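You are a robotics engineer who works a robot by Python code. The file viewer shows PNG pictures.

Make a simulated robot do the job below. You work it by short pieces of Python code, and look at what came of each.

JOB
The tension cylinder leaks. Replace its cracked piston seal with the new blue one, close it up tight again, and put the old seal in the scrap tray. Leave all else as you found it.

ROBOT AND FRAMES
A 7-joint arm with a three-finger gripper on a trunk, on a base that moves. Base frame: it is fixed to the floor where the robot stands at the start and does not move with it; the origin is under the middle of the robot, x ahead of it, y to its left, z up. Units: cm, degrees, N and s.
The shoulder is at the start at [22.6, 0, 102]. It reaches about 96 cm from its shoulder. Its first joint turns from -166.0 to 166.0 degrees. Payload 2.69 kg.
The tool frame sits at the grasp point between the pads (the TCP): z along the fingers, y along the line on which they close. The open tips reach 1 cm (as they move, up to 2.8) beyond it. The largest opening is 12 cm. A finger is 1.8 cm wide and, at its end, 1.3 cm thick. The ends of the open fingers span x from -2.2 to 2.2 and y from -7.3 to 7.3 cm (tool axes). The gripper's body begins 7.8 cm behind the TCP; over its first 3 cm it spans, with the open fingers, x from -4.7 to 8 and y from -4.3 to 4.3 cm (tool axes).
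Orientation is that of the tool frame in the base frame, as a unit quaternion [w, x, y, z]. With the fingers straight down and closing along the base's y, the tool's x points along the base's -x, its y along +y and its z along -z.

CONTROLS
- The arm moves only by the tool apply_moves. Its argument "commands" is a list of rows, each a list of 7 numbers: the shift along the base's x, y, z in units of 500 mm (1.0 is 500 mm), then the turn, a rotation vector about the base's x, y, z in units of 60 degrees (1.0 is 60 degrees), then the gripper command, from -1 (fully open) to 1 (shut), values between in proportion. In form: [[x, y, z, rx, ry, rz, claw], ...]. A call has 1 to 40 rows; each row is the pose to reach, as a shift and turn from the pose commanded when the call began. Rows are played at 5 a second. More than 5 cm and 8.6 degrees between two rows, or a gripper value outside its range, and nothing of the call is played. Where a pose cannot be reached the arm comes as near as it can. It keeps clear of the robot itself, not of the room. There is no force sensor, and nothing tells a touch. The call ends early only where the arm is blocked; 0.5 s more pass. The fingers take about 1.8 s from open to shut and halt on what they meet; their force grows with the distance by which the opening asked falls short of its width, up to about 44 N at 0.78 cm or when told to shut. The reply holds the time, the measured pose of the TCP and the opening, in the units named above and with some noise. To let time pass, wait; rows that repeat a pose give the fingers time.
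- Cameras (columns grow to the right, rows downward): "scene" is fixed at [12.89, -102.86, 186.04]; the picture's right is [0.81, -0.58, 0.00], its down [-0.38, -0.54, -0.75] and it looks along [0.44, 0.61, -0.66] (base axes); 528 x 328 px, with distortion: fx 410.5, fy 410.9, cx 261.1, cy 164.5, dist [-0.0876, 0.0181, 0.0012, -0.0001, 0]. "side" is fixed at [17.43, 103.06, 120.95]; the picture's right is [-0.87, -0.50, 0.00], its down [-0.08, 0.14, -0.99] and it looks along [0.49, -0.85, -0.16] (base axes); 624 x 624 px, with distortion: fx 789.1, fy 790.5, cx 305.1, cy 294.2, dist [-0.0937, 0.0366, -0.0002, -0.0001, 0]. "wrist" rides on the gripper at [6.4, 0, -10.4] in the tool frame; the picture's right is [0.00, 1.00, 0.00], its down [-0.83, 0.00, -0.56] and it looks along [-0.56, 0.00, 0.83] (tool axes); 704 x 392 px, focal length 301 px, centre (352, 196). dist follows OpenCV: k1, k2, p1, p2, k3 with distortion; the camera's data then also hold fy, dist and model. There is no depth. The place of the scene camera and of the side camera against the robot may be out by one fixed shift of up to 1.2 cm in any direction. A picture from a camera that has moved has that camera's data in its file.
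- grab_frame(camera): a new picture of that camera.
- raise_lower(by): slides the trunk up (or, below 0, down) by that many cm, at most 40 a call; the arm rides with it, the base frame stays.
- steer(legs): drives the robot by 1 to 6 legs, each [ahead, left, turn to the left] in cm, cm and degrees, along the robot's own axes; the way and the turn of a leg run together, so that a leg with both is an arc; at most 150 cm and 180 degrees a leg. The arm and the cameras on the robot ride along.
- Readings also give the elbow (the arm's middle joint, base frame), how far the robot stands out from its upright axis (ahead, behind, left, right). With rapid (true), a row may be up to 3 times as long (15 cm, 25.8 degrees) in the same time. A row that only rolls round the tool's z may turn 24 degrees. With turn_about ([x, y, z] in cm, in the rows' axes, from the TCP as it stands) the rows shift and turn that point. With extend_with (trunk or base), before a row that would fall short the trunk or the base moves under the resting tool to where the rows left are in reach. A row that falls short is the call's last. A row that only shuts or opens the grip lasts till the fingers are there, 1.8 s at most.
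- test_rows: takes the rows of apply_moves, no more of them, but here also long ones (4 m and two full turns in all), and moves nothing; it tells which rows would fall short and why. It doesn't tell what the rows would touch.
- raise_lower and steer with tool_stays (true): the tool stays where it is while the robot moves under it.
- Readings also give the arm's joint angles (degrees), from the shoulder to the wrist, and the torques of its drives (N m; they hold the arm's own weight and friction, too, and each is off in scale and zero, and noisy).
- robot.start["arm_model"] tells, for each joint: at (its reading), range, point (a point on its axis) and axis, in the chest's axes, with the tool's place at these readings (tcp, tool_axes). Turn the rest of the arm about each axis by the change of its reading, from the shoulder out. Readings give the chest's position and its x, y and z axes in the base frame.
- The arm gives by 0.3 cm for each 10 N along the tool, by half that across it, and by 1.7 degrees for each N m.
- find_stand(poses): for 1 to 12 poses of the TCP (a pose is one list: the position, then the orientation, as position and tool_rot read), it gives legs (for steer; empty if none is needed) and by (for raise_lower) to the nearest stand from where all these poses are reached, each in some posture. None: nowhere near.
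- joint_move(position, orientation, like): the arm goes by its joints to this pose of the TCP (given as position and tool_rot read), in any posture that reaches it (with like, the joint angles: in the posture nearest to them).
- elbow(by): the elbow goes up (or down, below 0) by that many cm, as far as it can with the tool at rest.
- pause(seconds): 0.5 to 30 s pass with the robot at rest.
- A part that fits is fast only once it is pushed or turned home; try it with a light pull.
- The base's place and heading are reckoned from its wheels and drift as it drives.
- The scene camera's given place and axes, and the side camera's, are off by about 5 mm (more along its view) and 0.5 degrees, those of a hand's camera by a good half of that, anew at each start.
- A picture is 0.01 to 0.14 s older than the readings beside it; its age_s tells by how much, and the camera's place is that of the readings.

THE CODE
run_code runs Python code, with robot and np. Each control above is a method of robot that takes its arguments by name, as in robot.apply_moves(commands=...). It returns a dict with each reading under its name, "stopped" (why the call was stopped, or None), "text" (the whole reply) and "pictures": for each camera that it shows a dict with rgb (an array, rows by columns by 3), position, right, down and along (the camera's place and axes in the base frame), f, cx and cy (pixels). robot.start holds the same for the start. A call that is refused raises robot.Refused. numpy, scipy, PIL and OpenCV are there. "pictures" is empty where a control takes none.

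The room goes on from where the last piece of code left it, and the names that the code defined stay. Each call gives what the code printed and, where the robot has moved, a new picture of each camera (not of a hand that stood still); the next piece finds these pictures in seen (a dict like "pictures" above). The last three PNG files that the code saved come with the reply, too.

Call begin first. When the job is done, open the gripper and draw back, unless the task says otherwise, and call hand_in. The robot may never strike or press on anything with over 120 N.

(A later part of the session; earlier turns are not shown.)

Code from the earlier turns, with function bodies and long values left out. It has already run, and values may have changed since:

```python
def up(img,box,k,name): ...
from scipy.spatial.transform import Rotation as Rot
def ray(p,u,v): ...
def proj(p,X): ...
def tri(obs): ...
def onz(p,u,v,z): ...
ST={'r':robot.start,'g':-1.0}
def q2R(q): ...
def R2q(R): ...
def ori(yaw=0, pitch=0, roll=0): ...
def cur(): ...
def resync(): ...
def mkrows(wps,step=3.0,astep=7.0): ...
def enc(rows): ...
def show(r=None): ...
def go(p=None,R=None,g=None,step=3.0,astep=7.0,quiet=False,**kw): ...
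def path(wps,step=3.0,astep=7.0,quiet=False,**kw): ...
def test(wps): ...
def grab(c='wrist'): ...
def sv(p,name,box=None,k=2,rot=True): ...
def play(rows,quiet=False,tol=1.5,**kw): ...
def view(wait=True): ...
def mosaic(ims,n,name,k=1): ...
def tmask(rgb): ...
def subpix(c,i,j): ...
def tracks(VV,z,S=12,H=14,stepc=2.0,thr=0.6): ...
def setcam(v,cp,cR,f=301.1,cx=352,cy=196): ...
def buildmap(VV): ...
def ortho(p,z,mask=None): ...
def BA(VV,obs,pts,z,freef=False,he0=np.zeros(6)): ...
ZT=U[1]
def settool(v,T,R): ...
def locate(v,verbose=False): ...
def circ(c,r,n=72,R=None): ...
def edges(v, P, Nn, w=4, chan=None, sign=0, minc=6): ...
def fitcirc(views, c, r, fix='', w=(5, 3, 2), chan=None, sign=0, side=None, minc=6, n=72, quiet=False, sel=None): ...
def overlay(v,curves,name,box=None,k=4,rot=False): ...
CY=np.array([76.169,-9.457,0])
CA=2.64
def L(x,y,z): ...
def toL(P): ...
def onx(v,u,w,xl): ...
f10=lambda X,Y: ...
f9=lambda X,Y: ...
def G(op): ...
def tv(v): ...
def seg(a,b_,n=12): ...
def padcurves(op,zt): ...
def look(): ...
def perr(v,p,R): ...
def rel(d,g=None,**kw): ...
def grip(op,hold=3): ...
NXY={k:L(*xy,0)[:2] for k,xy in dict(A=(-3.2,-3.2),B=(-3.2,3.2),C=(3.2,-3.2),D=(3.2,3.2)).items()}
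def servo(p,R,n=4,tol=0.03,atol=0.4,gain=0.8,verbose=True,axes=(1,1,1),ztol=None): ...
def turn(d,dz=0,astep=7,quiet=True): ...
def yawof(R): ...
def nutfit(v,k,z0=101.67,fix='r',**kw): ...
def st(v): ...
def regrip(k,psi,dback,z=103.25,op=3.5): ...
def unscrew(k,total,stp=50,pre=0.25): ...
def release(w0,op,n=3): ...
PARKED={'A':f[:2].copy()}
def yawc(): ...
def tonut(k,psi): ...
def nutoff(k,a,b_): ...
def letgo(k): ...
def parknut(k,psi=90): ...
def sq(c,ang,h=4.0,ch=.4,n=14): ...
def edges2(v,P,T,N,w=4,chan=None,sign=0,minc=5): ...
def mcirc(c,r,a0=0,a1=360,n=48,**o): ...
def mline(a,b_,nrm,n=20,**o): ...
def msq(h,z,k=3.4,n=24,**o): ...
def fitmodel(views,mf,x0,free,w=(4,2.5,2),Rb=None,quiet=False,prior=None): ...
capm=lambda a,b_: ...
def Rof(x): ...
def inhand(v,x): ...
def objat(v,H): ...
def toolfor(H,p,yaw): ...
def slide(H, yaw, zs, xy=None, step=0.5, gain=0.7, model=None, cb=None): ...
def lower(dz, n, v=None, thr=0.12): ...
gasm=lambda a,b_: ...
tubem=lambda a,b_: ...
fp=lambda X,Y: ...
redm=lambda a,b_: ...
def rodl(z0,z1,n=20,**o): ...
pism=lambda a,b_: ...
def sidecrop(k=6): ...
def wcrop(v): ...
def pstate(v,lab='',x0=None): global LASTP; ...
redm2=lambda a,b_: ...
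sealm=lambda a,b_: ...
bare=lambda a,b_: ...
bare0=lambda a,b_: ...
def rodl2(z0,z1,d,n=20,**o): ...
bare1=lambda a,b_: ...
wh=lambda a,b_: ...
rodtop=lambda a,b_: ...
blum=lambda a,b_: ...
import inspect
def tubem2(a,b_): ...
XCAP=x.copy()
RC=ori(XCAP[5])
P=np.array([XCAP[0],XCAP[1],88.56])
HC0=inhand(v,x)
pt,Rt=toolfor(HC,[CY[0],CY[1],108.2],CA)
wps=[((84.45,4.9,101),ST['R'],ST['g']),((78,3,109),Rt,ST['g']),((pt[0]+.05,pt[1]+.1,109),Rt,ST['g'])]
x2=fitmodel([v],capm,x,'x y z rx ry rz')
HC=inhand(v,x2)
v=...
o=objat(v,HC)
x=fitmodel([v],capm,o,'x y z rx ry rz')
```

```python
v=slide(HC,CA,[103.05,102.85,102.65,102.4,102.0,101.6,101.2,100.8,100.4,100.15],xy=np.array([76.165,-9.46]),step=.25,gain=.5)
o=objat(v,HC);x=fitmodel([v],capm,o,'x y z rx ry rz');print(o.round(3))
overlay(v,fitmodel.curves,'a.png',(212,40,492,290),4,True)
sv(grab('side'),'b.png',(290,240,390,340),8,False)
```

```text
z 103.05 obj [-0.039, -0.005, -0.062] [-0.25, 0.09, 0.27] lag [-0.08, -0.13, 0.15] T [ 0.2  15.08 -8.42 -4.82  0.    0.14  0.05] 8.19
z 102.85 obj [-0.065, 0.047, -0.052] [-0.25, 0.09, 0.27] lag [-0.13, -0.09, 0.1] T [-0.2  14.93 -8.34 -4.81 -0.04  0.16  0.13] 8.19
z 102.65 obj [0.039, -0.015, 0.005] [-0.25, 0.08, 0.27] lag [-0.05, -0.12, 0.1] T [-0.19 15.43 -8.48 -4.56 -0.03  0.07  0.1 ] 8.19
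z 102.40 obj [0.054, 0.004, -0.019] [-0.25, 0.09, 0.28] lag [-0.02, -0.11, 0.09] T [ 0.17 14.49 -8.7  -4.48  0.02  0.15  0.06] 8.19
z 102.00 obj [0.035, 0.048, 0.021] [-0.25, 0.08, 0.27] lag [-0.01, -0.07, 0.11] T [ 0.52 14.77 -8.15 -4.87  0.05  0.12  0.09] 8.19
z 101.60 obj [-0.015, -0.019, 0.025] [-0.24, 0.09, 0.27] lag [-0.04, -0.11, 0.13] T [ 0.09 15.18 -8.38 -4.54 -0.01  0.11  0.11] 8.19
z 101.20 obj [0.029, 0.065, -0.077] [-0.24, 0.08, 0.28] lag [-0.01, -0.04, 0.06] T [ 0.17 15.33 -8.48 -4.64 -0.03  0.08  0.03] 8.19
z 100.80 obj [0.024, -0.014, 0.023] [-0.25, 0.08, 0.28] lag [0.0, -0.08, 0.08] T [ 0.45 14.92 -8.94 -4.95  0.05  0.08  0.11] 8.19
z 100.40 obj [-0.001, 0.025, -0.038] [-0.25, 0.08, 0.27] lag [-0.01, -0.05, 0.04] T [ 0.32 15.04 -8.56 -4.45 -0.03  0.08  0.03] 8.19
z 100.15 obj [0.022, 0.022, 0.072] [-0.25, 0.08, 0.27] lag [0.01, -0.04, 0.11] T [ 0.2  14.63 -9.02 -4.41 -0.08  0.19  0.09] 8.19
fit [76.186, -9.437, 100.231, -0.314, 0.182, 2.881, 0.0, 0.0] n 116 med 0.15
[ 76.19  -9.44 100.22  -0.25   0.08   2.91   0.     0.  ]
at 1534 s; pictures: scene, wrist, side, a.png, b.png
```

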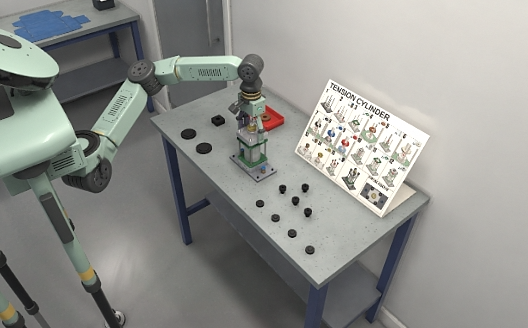

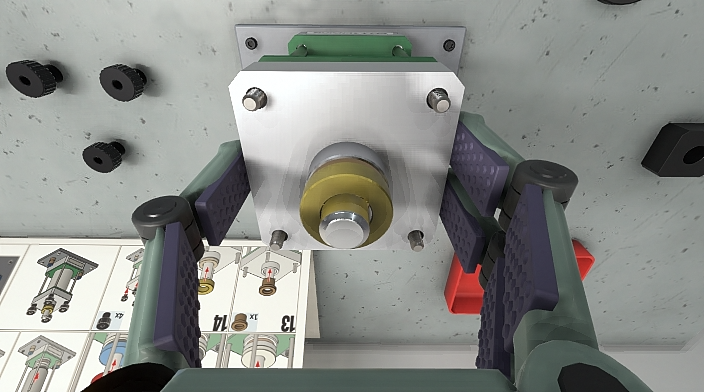

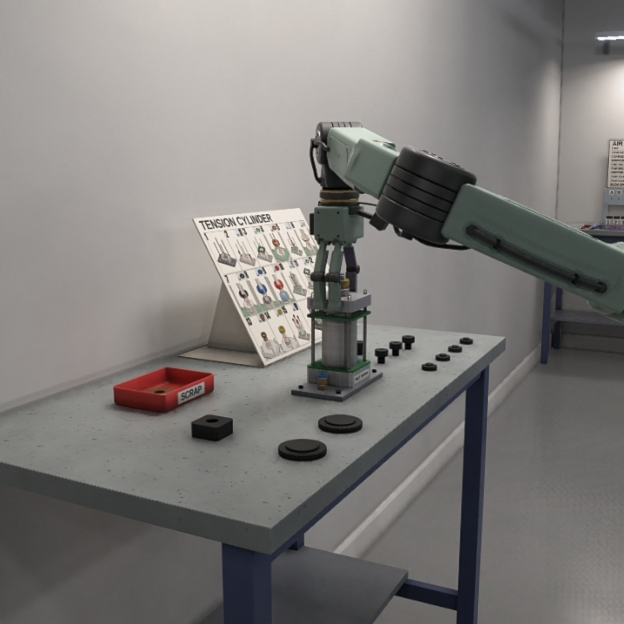

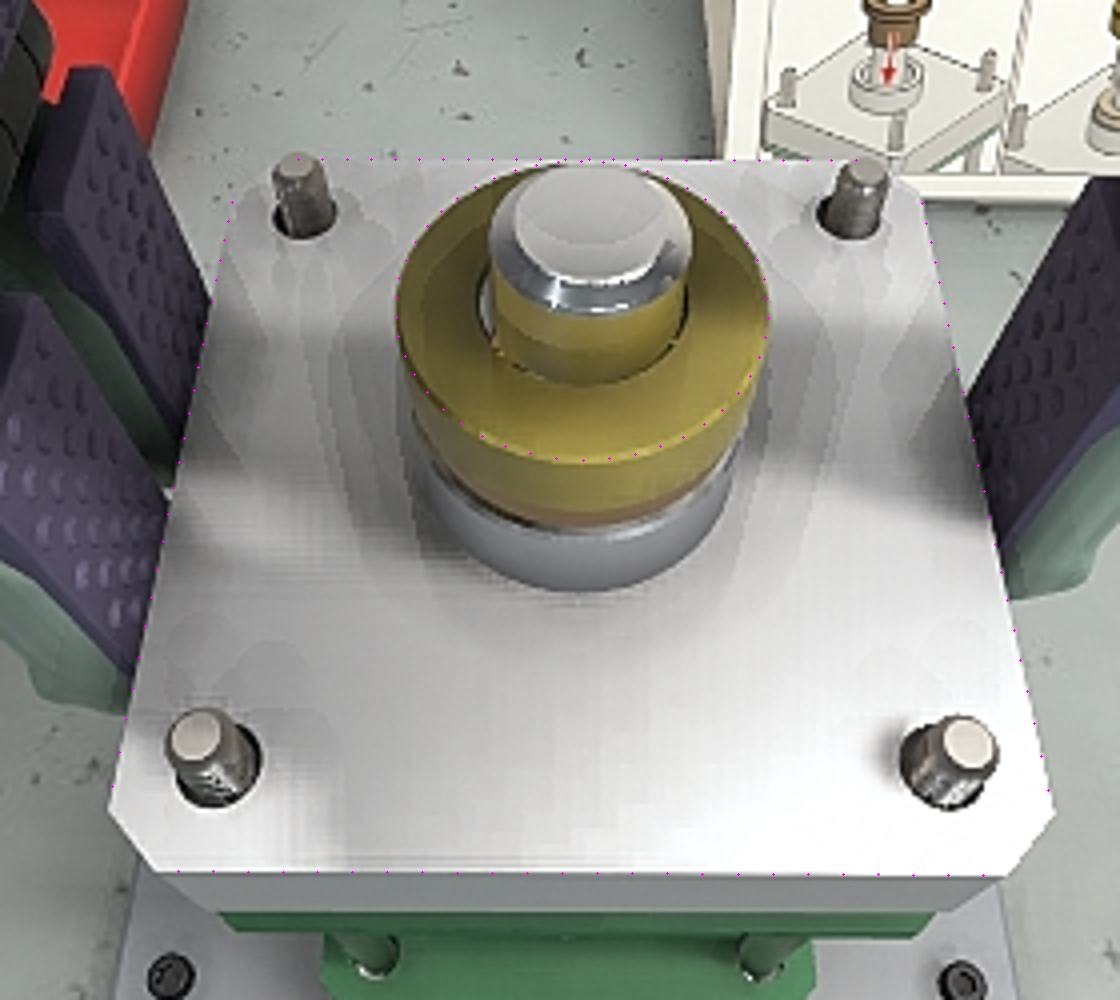

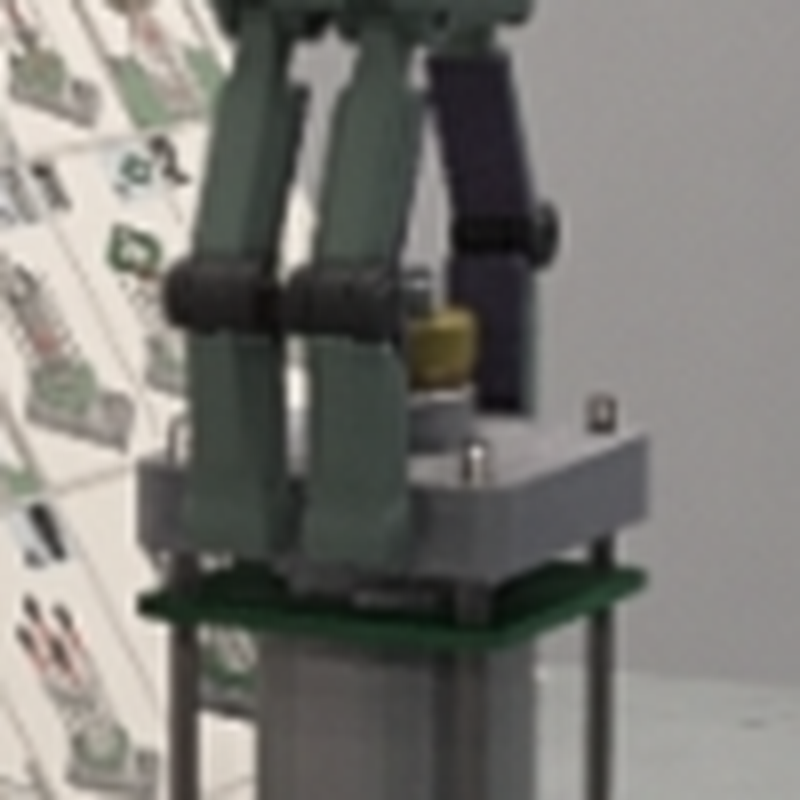

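```python
v=slide(HC,CA,[100.0,99.8,99.6,99.45,99.3],xy=np.array([76.16,-9.455]),step=.25,gain=.5)
v=lower(.1,9,v,thr=.45)
o=objat(v,HC);x=fitmodel([v],capm,o,'x y z rx ry rz');print(o.round(3))
overlay(v,fitmodel.curves,'a.png',(212,40,492,290),4,True)
sv(grab('side'),'b.png',(290,240,390,340),8,False)
```

```text
z 100.00 obj [-0.03, -0.015, -0.048] [-0.25, 0.1, 0.27] lag [-0.03, -0.06, 0.07] T [-0.17 14.55 -8.73 -4.65 -0.02  0.13  0.13] 8.19
z 99.80 obj [-0.004, -0.018, 0.009] [-0.25, 0.09, 0.27] lag [-0.02, -0.07, 0.08] T [ 0.16 14.77 -8.54 -4.81 -0.05  0.15  0.12] 8.19
z 99.60 obj [-0.038, -0.064, -0.027] [-0.19, 0.08, 0.23] lag [-0.06, -0.13, 0.05] T [ 0.65 14.4  -8.88 -3.7  -0.24 -0.18  0.  ] 8.19
z 99.45 obj [-0.019, -0.059, -0.022] [-0.23, 0.07, 0.23] lag [-0.06, -0.16, 0.03] T [ 0.49 15.39 -8.03 -3.98 -0.17 -0.04 -0.02] 8.19
z 99.30 obj [0.066, 0.018, 0.08] [-0.25, 0.08, 0.27] lag [0.02, -0.11, 0.11] T [ 0.54 14.96 -8.1  -4.56 -0.02  0.13  0.06] 8.19
  z 100.059 lag 0.027 [ 0.64 14.76 -8.14 -5.06  0.    0.24  0.1 ] 267
  z 99.948 lag 0.016 [-0.06 14.39 -8.56 -4.5  -0.06  0.16  0.08] 263
  z 99.938 lag 0.106 [ 1.13 13.79 -7.2  -3.71 -0.52  0.04  0.16] 259
  z 99.940 lag 0.208 [ 0.47 13.24 -7.28 -3.55 -0.18 -0.07  0.1 ] 258
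  z 99.937 lag 0.305 [ 0.5  12.78 -6.71 -3.23 -0.43  0.6   0.08] 260
  z 99.932 lag 0.400 [ 0.53 11.74 -5.65 -3.06 -0.33  0.25  0.11] 261
  z 99.931 lag 0.499 [ 0.34 11.41 -5.13 -2.29 -0.36  0.17  0.02] 258
fit [76.172, -9.402, 99.19, -0.065, -0.13, 2.848, 0.0, 0.0] n 108 med 0.16
[76.17 -9.4  99.18 -0.03 -0.18  2.89  0.    0.  ]
at 1546 s; pictures: scene, wrist, side, a.png, b.png
```

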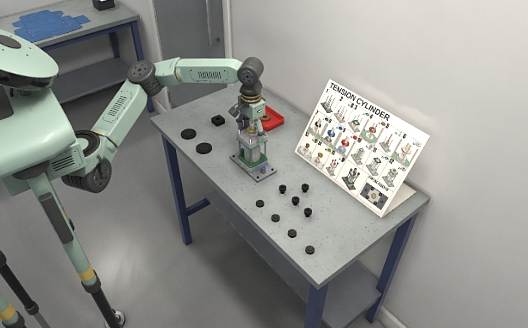

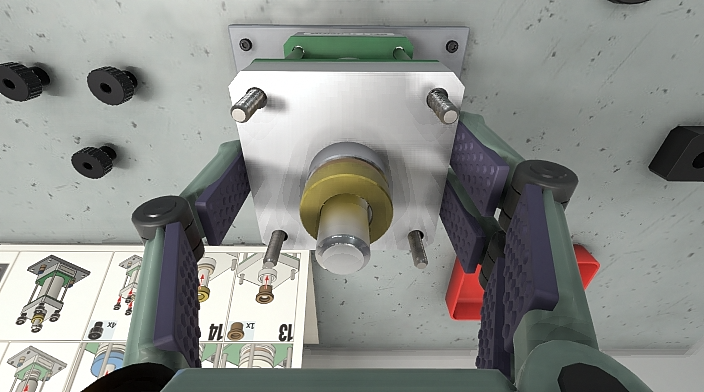

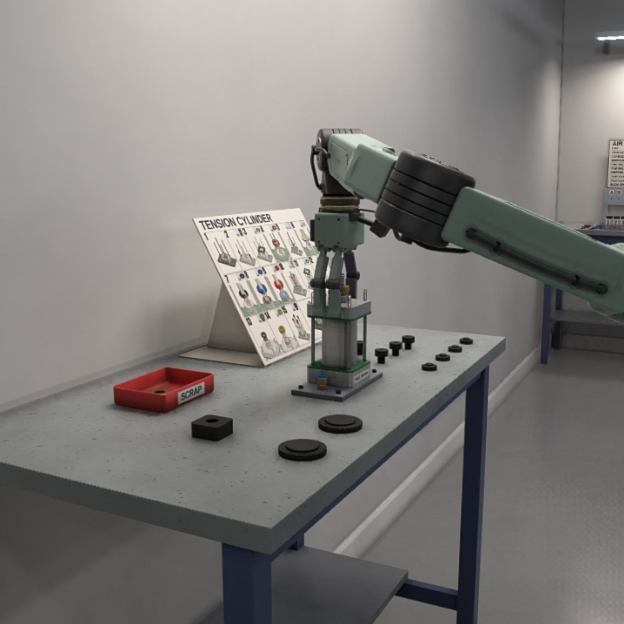

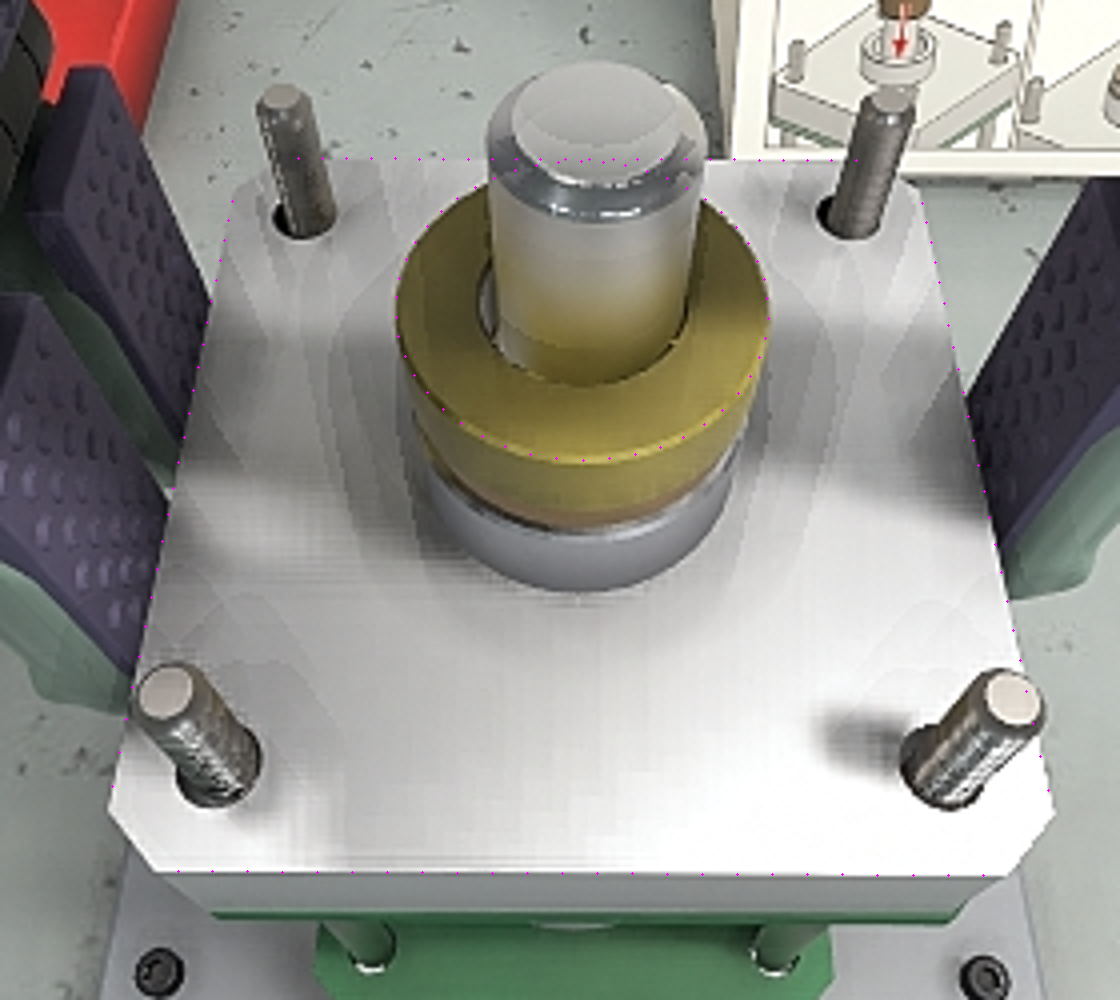

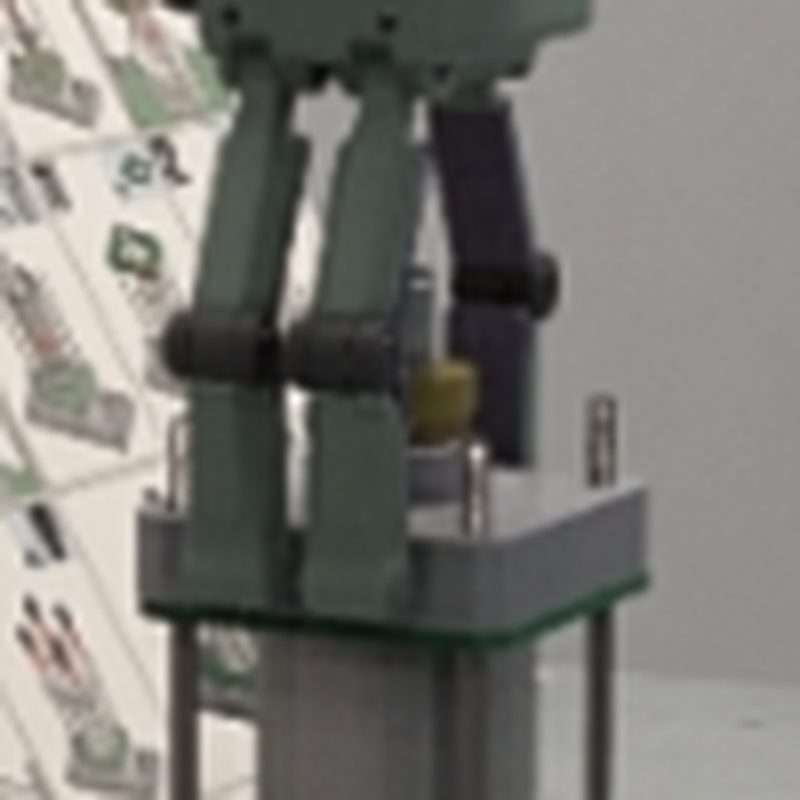

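```python
rel((0,0,.55),step=.3,quiet=True);v=look();print(objat(v,HC).round(3))
for i in range(3):
    v=slide(HC,CA,[99.25],xy=np.array([76.165,-9.46]),step=.25,gain=.6)
    o=objat(v,HC)
    if np.hypot(o[0]-76.165,o[1]+9.46)<.04: break
v=lower(.1,7,v,thr=.35);print(objat(v,HC).round(3))
rel((0,0,.3),quiet=True)
release(8.25,9.4,4)
v=look();st(v);x=fitmodel([v],capm,objat(v,HC),'x y z rx ry rz')
rel((0,0,3),step=1,quiet=True)
go((*ST['p'][:2],109),step=2)
v=look();xr=fitmodel([v],rodtop,[76.13,-9.48,103.9,0,0,0],'x y z');x=fitmodel([v],capm,x,'x y z rx ry rz');XCAP2=x.copy()
overlay(v,fitmodel.curves+[circ(np.r_[NXY[k],101.15],.2,10) for k in 'ABCD'],'a.png',(252,20,452,200),5,True)
```

```text
[76.21 -9.41 99.19 -0.1   0.01  2.89  0.    0.  ]
z 99.25 obj [0.056, 0.038, 0.018] [-0.13, 0.02, 0.24] lag [0.04, -0.06, 0.1] T [-0.27 15.   -8.53 -4.85  0.06  0.13  0.05] 8.19
z 99.25 obj [-0.051, 0.029, -0.025] [-0.11, -0.05, 0.24] lag [-0.03, -0.05, 0.07] T [ 0.1  14.79 -8.55 -4.46 -0.14  0.26  0.08] 8.19
z 99.25 obj [0.039, -0.039, -0.056] [-0.09, 0.0, 0.24] lag [0.03, -0.1, 0.02] T [-0.23 14.4  -8.36 -4.81  0.    0.01  0.13] 8.19
  z 99.947 lag 0.101 [ 0.53 15.04 -8.61 -4.83  0.1   0.01  0.07] 263
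  z 99.938 lag 0.192 [-0.48 13.76 -7.59 -3.22 -0.19  0.52  0.05] 262
  z 99.934 lag 0.288 [-0.45 13.3  -6.36 -2.87 -0.19  0.37  0.06] 263
  z 99.934 lag 0.387 [ 0.   13.13 -6.25 -3.64 -0.18  0.34  0.11] 259
[76.18 -9.48 99.18 -0.03 -0.17  2.87  0.    0.  ]
tp [76.02 -9.4  99.94] cmd [76.09 -9.37 99.83] ypr [ 2.74  0.05 -0.07] cyaw 2.7 T [ 0.82 13.69 -7.16 -3.66 -0.03  0.13  0.07] op 9.39
fit [76.177, -9.483, 99.182, -0.011, -0.122, 2.807, 0.0, 0.0] n 105 med 0.17
t 1558.8 p [ 76.08  -9.39 109.02] err [-0.01 -0.02  0.02] ypr [ 2.75  0.12 -0.11] open 9.39 J [-32.4, 117.9, 79.0, 74.4, 64.8, 106.7, 128.8] T [0.28, 13.32, -6.25, -3.57, 0.09, -0.01, 0.11] elb [50.98, 13.99, 120.88] stop None
fit [76.059, -9.481, 104.122, 0.0, 0.0, 0.0, 0.0, 0.0] n 55 med 0.2
fit [76.17, -9.488, 99.193, -0.005, 0.051, 2.799, 0.0, 0.0] n 119 med 0.13
at 1559 s; pictures: scene, wrist, side, a.png
```

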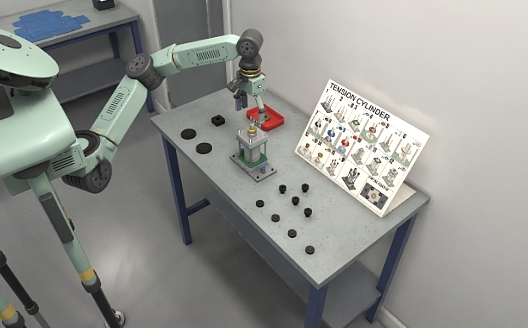

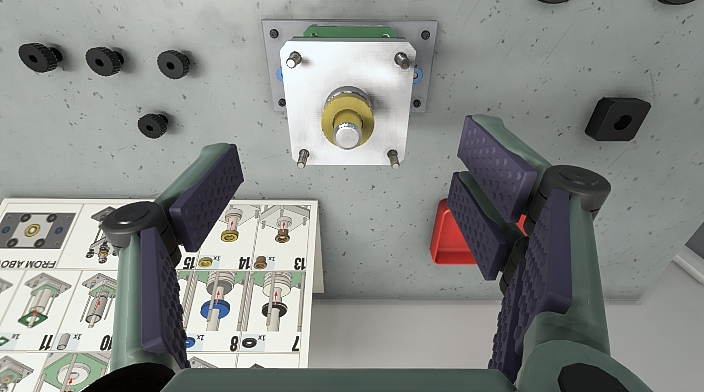

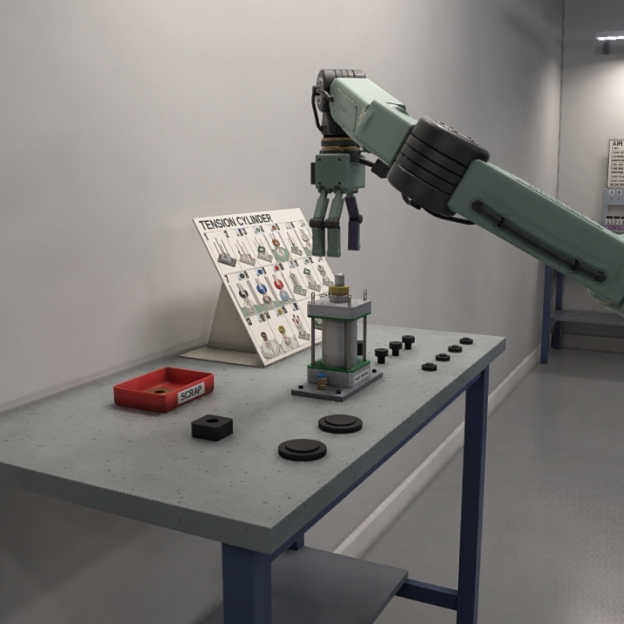

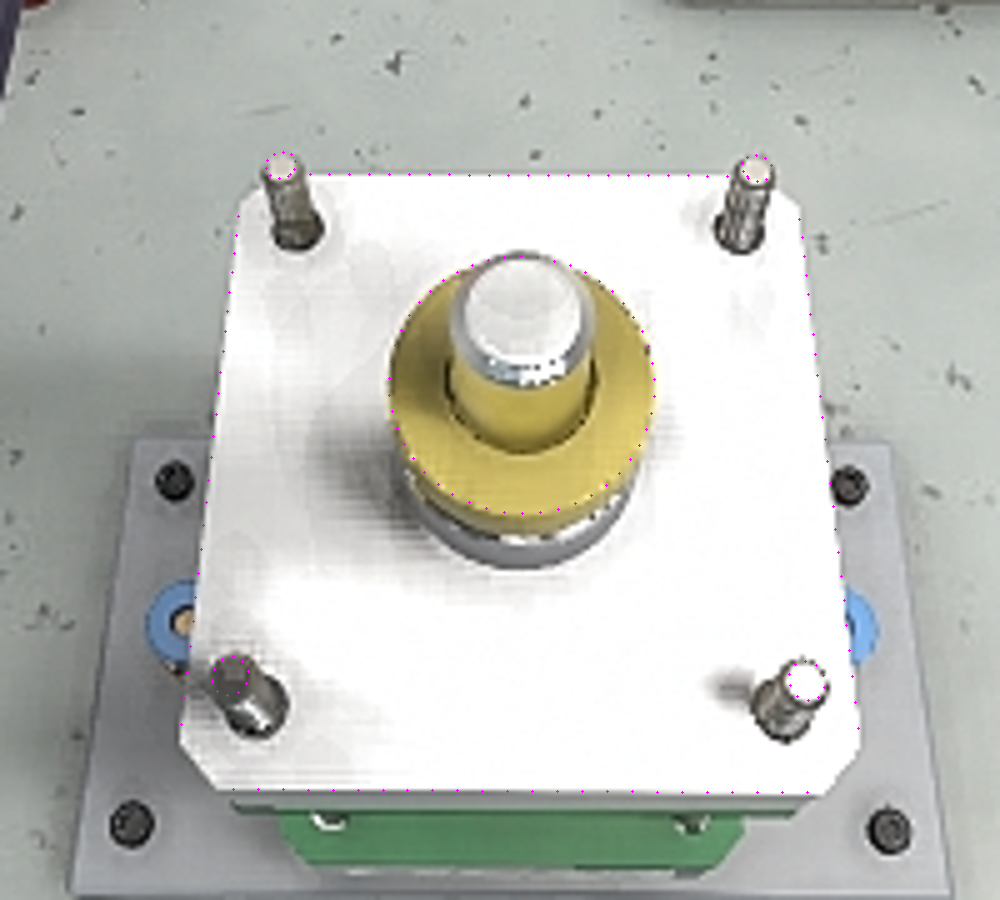

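```python
def overnut(k,psi=90):
    go((*ST['p'][:2],109),g=G(3.7),quiet=True)
    go((76.5,-14,109),quiet=True);turn(psi-yawc(),astep=8)
    path([((77,-20,109),ori(psi),G(3.7)),((*PARKED[k],97),ori(psi),G(3.7)),((*PARKED[k],91.5),ori(psi),G(3.7))],step=2.5,quiet=True)
    v=look();f=fitcirc([v],(*PARKED[k],ZT+2.52),1.262,fix='rz',sign=1,side='far',w=(5,3,2));print(PARKED[k])
    return v,f
def picknut(k,f,psi=90):
    P=np.array([f[0],f[1],89.22])
    v=servo((f[0],f[1],91.0),ori(psi),tol=.08,atol=.3,ztol=.2)
    rel((0,0,P[2]-v['tp'][2]),step=.5,quiet=True)
    v=servo(P,ori(psi),tol=.05,atol=.3,ztol=.07,n=5)
    print(grip(2.8,3),grip(0,5))
    v=look();st(v);f=fitcirc([v],(f[0],f[1],ZT+2.52),1.262,fix='rz',sign=1,side='far',w=(3,2))
    H=inhand(v,np.r_[f[:3],0,0,psi]);print('inhand',H[0].round(3))
    rel((0,0,2),step=.5,quiet=True);v=look();o=objat(v,H)
    f=fitcirc([v],o[:3],1.262,fix='rz',sign=1,side='far',w=(3,2));print(o.round(3))
    overlay(v,[circ(f[:3],1.262,36)],'a.png',(280,100,420,230),6,True)
    return H,v
v,f=overnut('A')
overlay(v,[circ(f[:3],1.262,36)],'b.png',(280,70,420,200),6,True)
HN,v=picknut('A',f)
```

```text
[76.403, -26.887, 87.657, 1.262] n 40 med 0.13
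[ 76.4  -26.89]
  servo 4 [-0.006, -0.085, -0.038] [0.02, -0.19, 0.0] 69
  servo 2 [0.009, -0.037, 0.022] [0.03, -0.18, 0.0] 58
2.84 2.35
tp [ 76.4  -26.91  89.26] cmd [ 76.46 -26.83  89.14] ypr [90.01  0.01  0.2 ] cyaw 90.0 T [ 0.01 15.56 -7.01 -3.2  -0.08  0.09  0.13] op 2.35
[76.354, -26.894, 87.657, 1.262] n 41 med 0.28
inhand [-0.02  0.04  1.6 ]
[76.328, -26.779, 89.598, 1.262] n 40 med 0.23
[ 76.33 -26.78  89.6   -0.02   0.01  90.     0.     0.  ]
at 1581 s; pictures: scene, wrist, side, b.png, a.png
```

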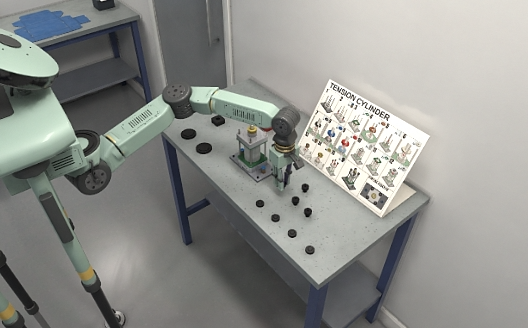

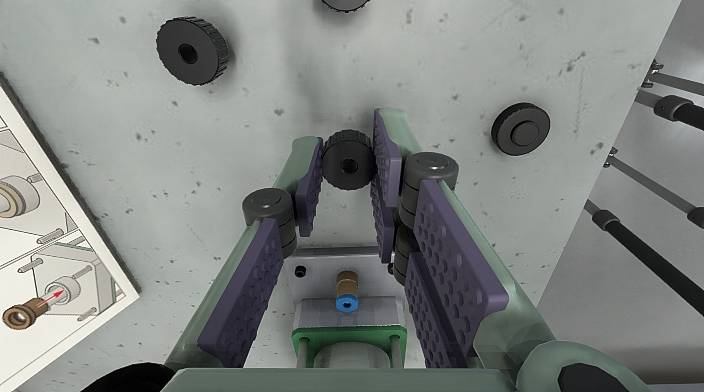

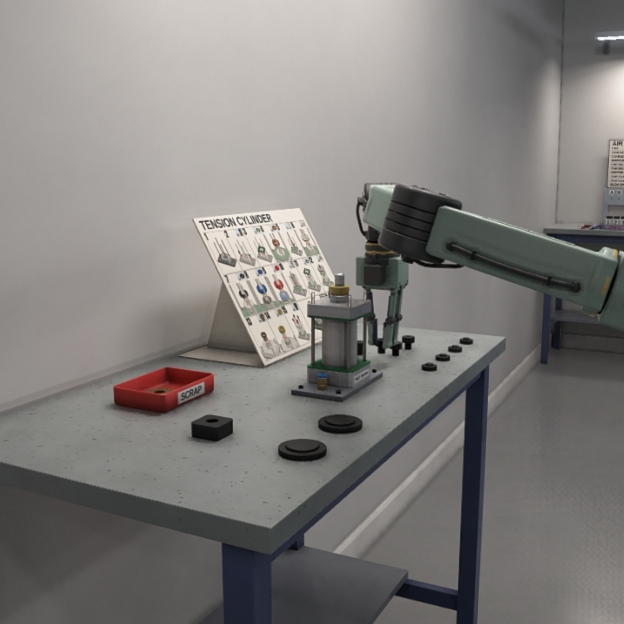

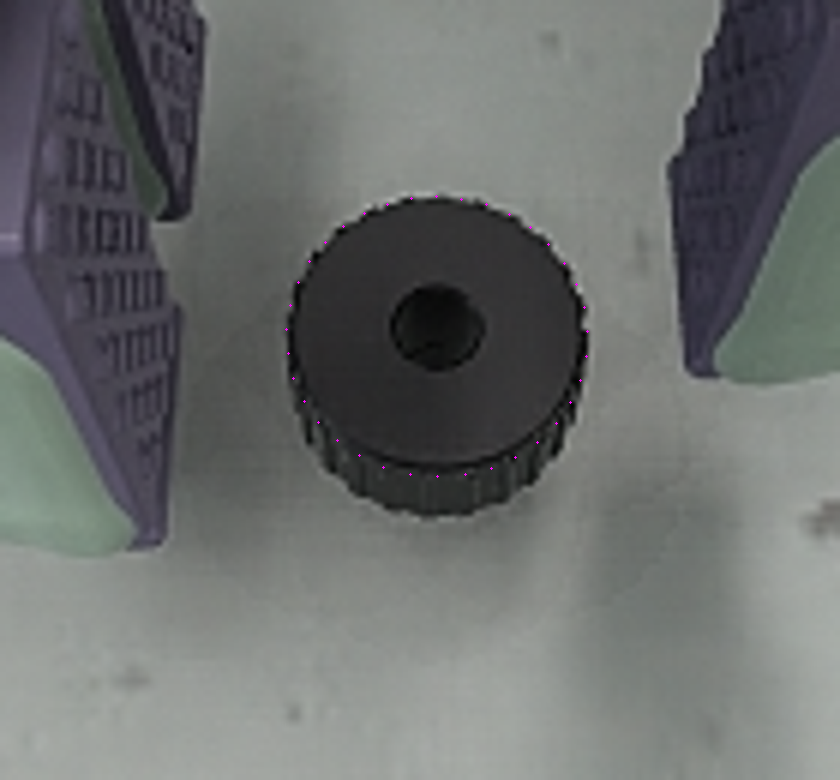

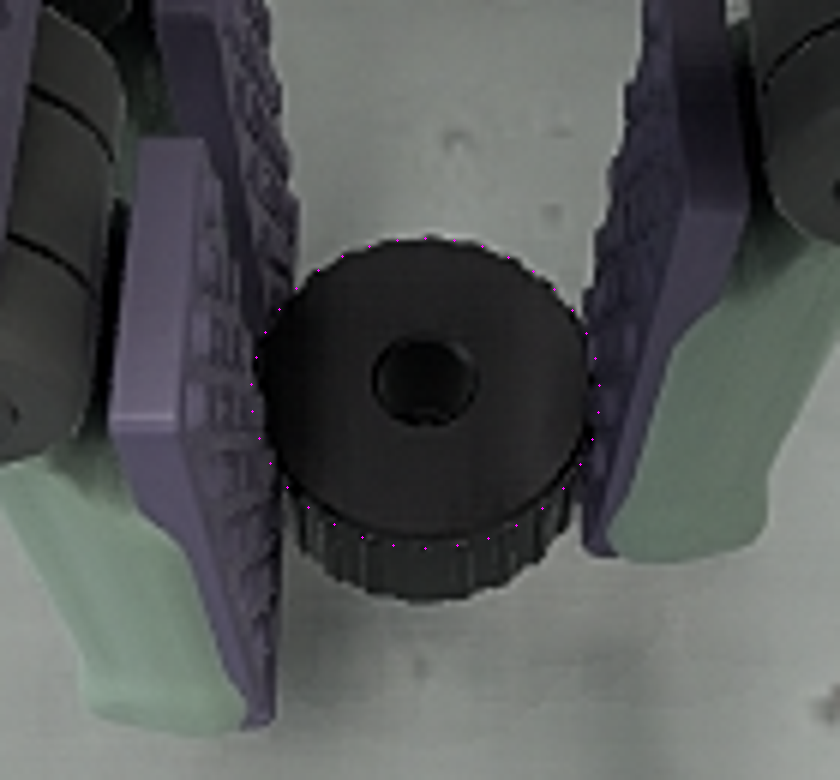

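```python
def carrynut(k,H,psi):
    p=ST['p'];R=ST['R']
    path([((p[0],p[1],97),R,1),((77,-20,109),R,1),((*NXY[k],109),R,1)],step=2.5,quiet=True)
    turn(psi-yawc(),astep=8)
    go((*NXY[k],106.3),ori(psi),step=1,quiet=True)
    v=look();o=objat(v,H);f=fitcirc([v],o[:3],1.262,fix='rz',sign=1,side='far',w=(3,2));print(o.round(3))
    return v
def nslide(H,k,zs,step=.25,gain=.6,thr=.22):
    # nut bottom centre is steered onto the tie rod's axis
    v=look()
    def nb(v): return v['tp']+v['tR'].apply(H[0])+(v['tR']*H[1]).apply([0,0,-2.52])
    for z in zs:
        b=nb(v);e=np.array([*(NXY[k]-b[:2])*gain,z-(b[2]+2.52)])
        zz=(v['tR']*H[1]).apply([0,0,1]);a=np.cross(zz,[0,0,1]);a=a*(0.5 if np.degrees(np.abs(a).max())>.35 else 0)
        go(ST['p']+e,Rot.from_rotvec(a)*ST['R'],step=step,quiet=True);v=look();b=nb(v);zz=(v['tR']*H[1]).apply([0,0,1])
        print('z %.2f'%z,'err',(b+[0,0,2.52]-[*NXY[k],z]).round(3).tolist(),'tilt',np.degrees(zz[:2]).round(2).tolist(),'lag',(v['tp']-v['cp']).round(2).tolist(),'T',v['T'],v['n'])
        if b[2]+2.52-z>thr: print('HELD UP');break
    return v
v=carrynut('A',HN,235)
v=nslide(HN,'A',[104.3,104.0,103.85])
o=objat(v,HN)
overlay(v,[circ(o[:3],1.262,36),circ(np.r_[NXY['A'],101.15],.29,12)],'a.png',(270,80,430,240),5,True)
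sv(grab('side'),'b.png',(310,240,410,340),8,False)
```

```text
[73.205, -12.909, 104.753, 1.262] n 41 med 0.22
[  73.21  -12.91  104.75   -0.61   -0.01 -125.03    0.      0.  ]
z 104.30 err [-0.089, -0.103, 0.045] tilt [0.11, -0.04] lag [-0.07, -0.12, 0.1] T [-0.24 13.28 -6.98 -4.91 -0.02  0.06  0.05] 188
z 104.00 err [-0.017, -0.012, -0.008] tilt [0.09, -0.05] lag [-0.05, -0.09, 0.09] T [ 0.25 13.22 -6.58 -4.94  0.    0.03  0.02] 183
z 103.85 err [0.035, -0.041, -0.027] tilt [0.08, -0.05] lag [-0.01, -0.13, 0.07] T [ 0.23 13.29 -7.56 -5.01  0.    0.    0.14] 185
at 1594 s; pictures: scene, wrist, side, a.png, b.png
```

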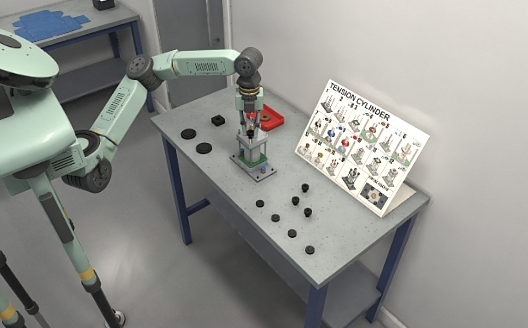

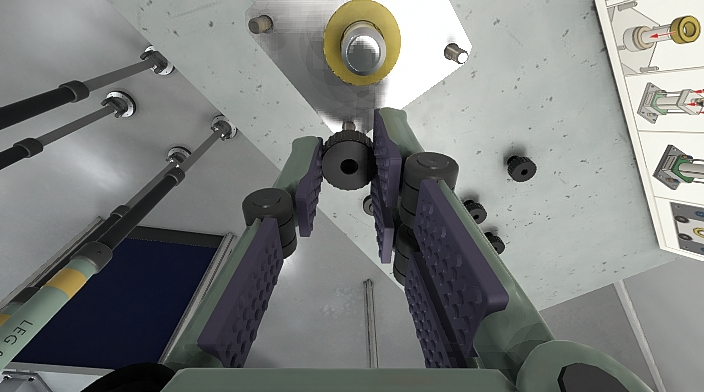

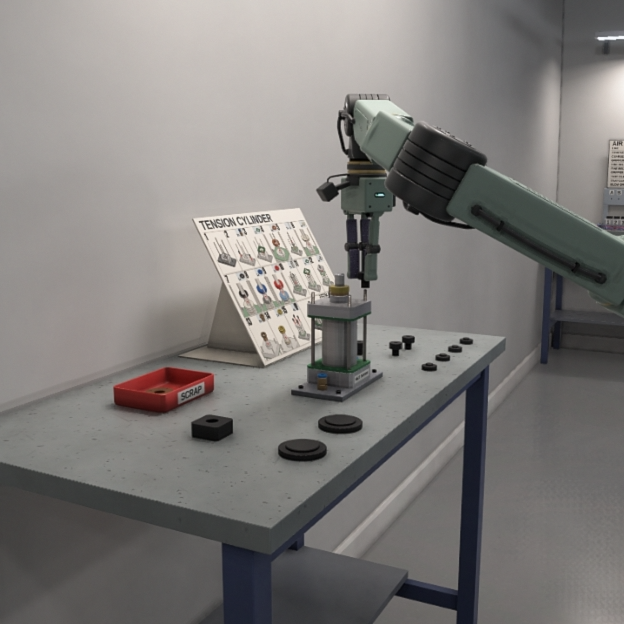

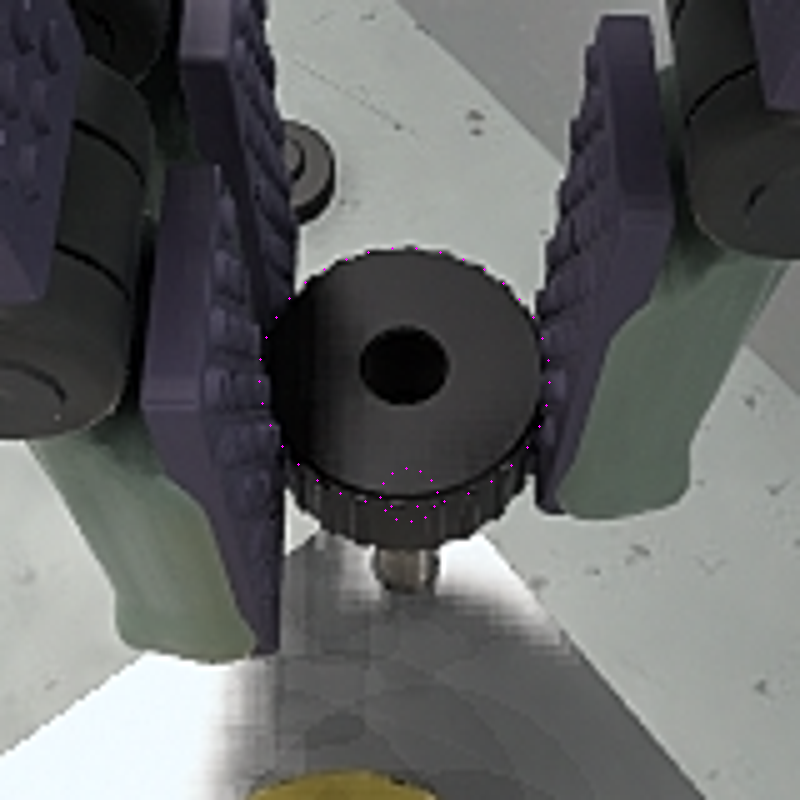

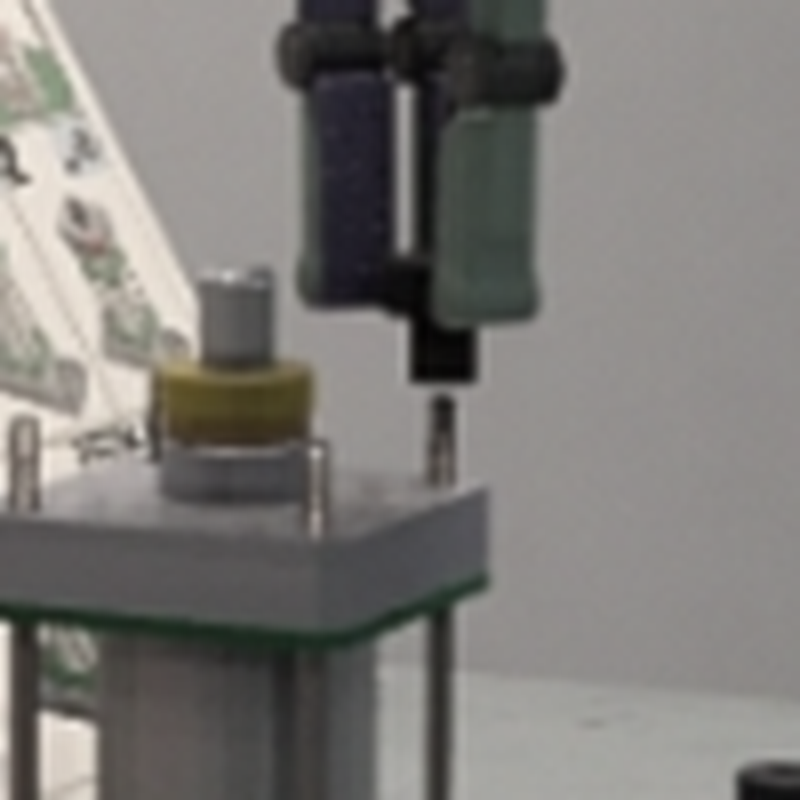

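```python
v=nslide(HN,'A',[103.7,103.5,103.3,103.0,102.7,102.4,102.2])
o=objat(v,HN)
if o[2]<102.35:
    v=lower(.08,6,v,thr=.12)
o=objat(v,HN);print(o.round(3));f=fitcirc([v],o[:3],1.262,fix='rxy',sign=1,side='far',w=(3,2))
overlay(v,[circ(o[:3],1.262,36),circ(np.r_[NXY['A'],101.15],.29,12)],'a.png',(270,80,430,240),5,True)
sv(grab('side'),'b.png',(310,240,410,340),8,False)
```

```text
z 103.70 err [0.057, -0.034, -0.024] tilt [0.09, -0.05] lag [0.03, -0.14, 0.05] T [ 0.42 12.84 -7.31 -4.65  0.06  0.1   0.04] 186
z 103.50 err [-0.011, 0.0, -0.011] tilt [0.1, -0.04] lag [-0.0, -0.13, 0.04] T [ 0.2  12.92 -7.71 -4.7   0.03  0.12  0.15] 184
z 103.30 err [0.004, -0.003, 0.033] tilt [0.1, -0.05] lag [0.01, -0.13, 0.07] T [ 0.38 12.96 -7.18 -4.81  0.04  0.12  0.15] 191
z 103.00 err [-0.06, 0.018, -0.011] tilt [0.02, -0.03] lag [-0.06, -0.11, 0.06] T [-0.03 12.97 -7.35 -4.11 -0.15  0.26  0.08] 181
z 102.70 err [0.028, -0.026, 0.057] tilt [0.1, -0.04] lag [-0.0, -0.15, 0.12] T [-0.02 12.89 -7.53 -4.64 -0.06  0.12  0.13] 178
z 102.40 err [0.062, 0.048, -0.046] tilt [0.12, -0.05] lag [0.05, -0.09, 0.07] T [-0.46 13.08 -7.13 -4.48 -0.03 -0.06  0.01] 174
z 102.20 err [0.006, -0.026, 0.032] tilt [0.1, -0.06] lag [0.03, -0.14, 0.1] T [ 0.43 12.63 -7.43 -4.75 -0.03 -0.07  0.09] 178
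  z 103.809 lag 0.057 [ 0.6  12.88 -7.04 -4.19 -0.02  0.07  0.09] 178
  z 103.694 lag 0.022 [ 0.83 13.04 -7.4  -4.08 -0.08 -0.36  0.11] 182
  z 103.696 lag 0.103 [ 1.28 12.97 -7.51 -4.09 -0.08 -0.37  0.08] 177
  z 103.692 lag 0.179 [ 1.33 12.02 -6.29 -3.47 -0.19 -0.26  0.07] 179
[  73.12  -12.78  102.09   -0.05    0.03 -125.05    0.      0.  ]
[73.121, -12.784, 102.09, 1.262] n 41 med 0.18
at 1605 s; pictures: scene, wrist, side, a.png, b.png
```

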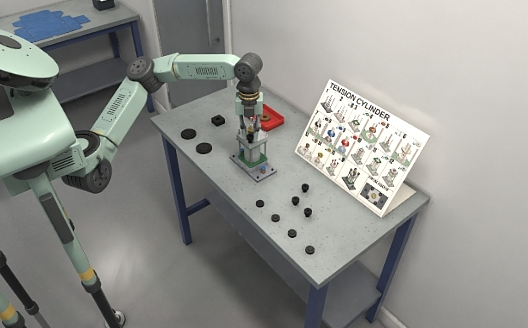

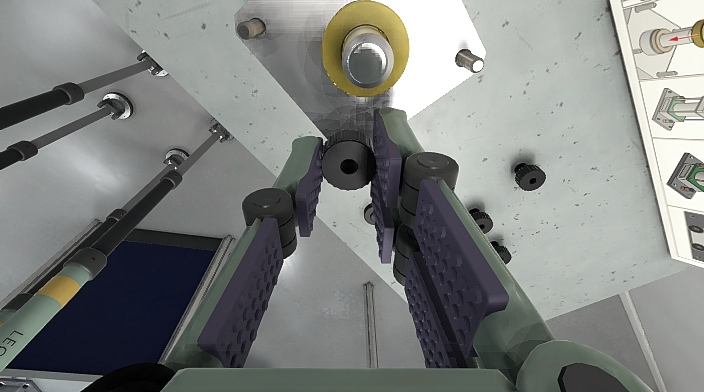

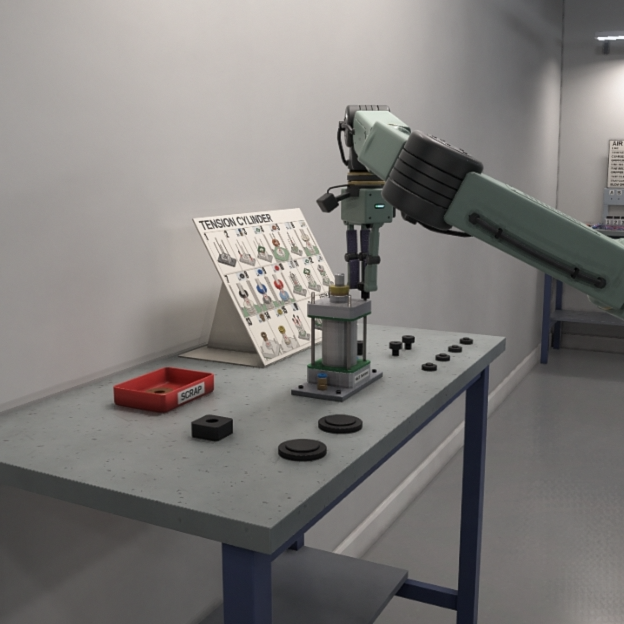

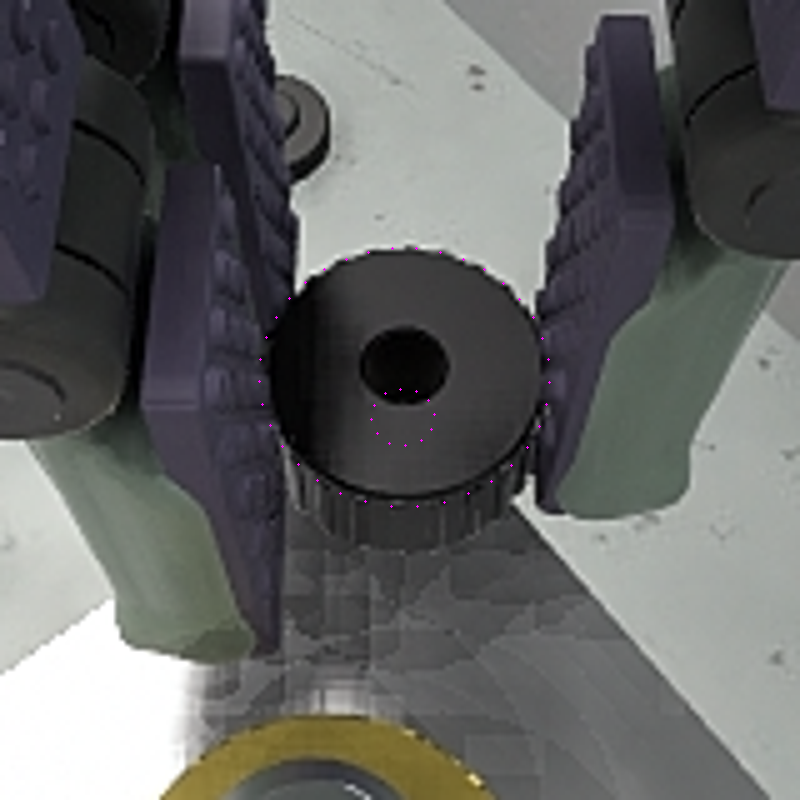

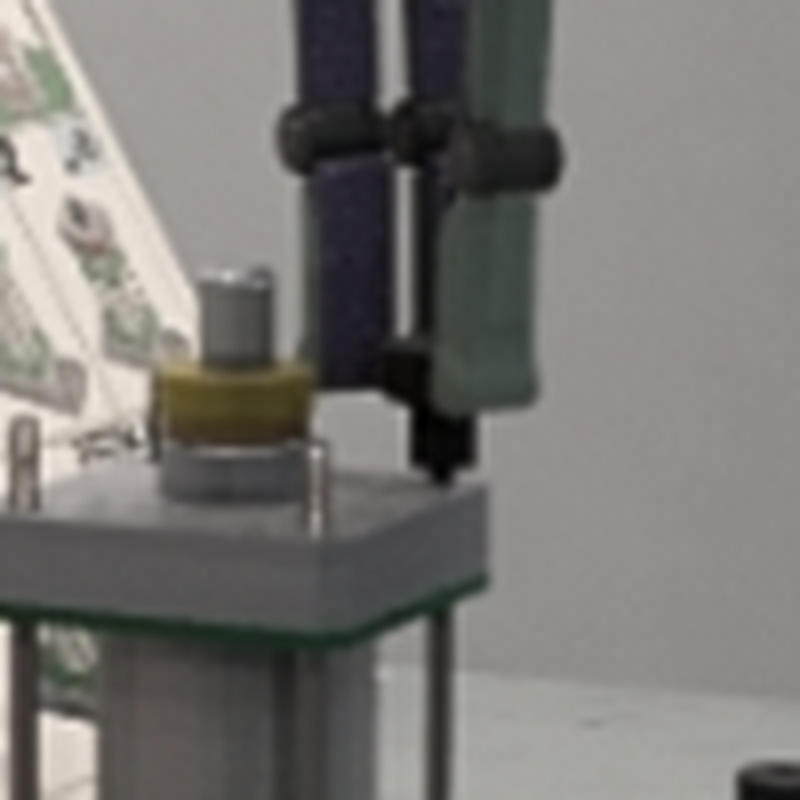

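```python
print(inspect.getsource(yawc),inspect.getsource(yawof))
def ylag(v): return float(np.degrees((v['tR']*v['cR'].inv()).as_rotvec()[2]))
def screw(k,total,stp=50,lim=1.2,verbose=True,astep=6):
    done=0;v=look();y0=ylag(v)
    while done<total-1e-6:
        d=min(stp,total-done);turn(-d,dz=-d/3600,astep=astep);done+=d;v=look()
        nz=nutfit(v,k,fix='xyr',z0=v['tp'][2]-1.58)[2]
        if verbose: print('  ',done,'tcp',v['tp'].round(2),'nutz %.3f'%nz,'zlag %.2f'%(v['tp'][2]-v['cp'][2]),'ylag %.2f'%(ylag(v)-y0),'T',v['T'],v['n'])
        if abs(ylag(v)-y0)>lim: print('RESISTS');break
    return v,done,nz
TURNED={'A':0}
v,d,nz=screw('A',195,stp=39);TURNED['A']+=d
z0=v['tp'][2];rel((0,0,.45),quiet=True);v=look();print('pull dz',v['tp'][2]-z0,'lag',v['tp'][2]-v['cp'][2]);rel((0,0,-.3),quiet=True)
v=look();st(v)
overlay(v,[],'a.png',(270,80,430,240),5,True)
```

```text
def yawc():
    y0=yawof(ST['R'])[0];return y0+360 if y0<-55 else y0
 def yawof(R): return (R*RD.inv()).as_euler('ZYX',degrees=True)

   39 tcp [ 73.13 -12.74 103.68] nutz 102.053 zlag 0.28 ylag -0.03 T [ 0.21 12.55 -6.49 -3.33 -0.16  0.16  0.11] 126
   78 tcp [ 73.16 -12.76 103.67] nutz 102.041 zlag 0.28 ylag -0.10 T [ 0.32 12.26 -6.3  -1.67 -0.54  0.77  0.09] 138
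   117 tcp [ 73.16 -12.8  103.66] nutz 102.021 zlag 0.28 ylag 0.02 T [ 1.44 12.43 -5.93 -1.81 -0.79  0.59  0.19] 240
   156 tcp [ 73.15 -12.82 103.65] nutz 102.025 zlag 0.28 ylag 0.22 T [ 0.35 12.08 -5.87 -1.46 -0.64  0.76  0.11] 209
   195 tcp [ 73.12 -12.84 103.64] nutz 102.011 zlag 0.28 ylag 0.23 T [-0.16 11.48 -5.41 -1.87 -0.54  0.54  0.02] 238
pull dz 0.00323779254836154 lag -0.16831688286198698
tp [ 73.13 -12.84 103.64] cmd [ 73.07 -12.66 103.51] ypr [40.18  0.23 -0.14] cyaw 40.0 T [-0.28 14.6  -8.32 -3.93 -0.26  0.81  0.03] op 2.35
at 1619 s; pictures: scene, wrist, side, a.png
```

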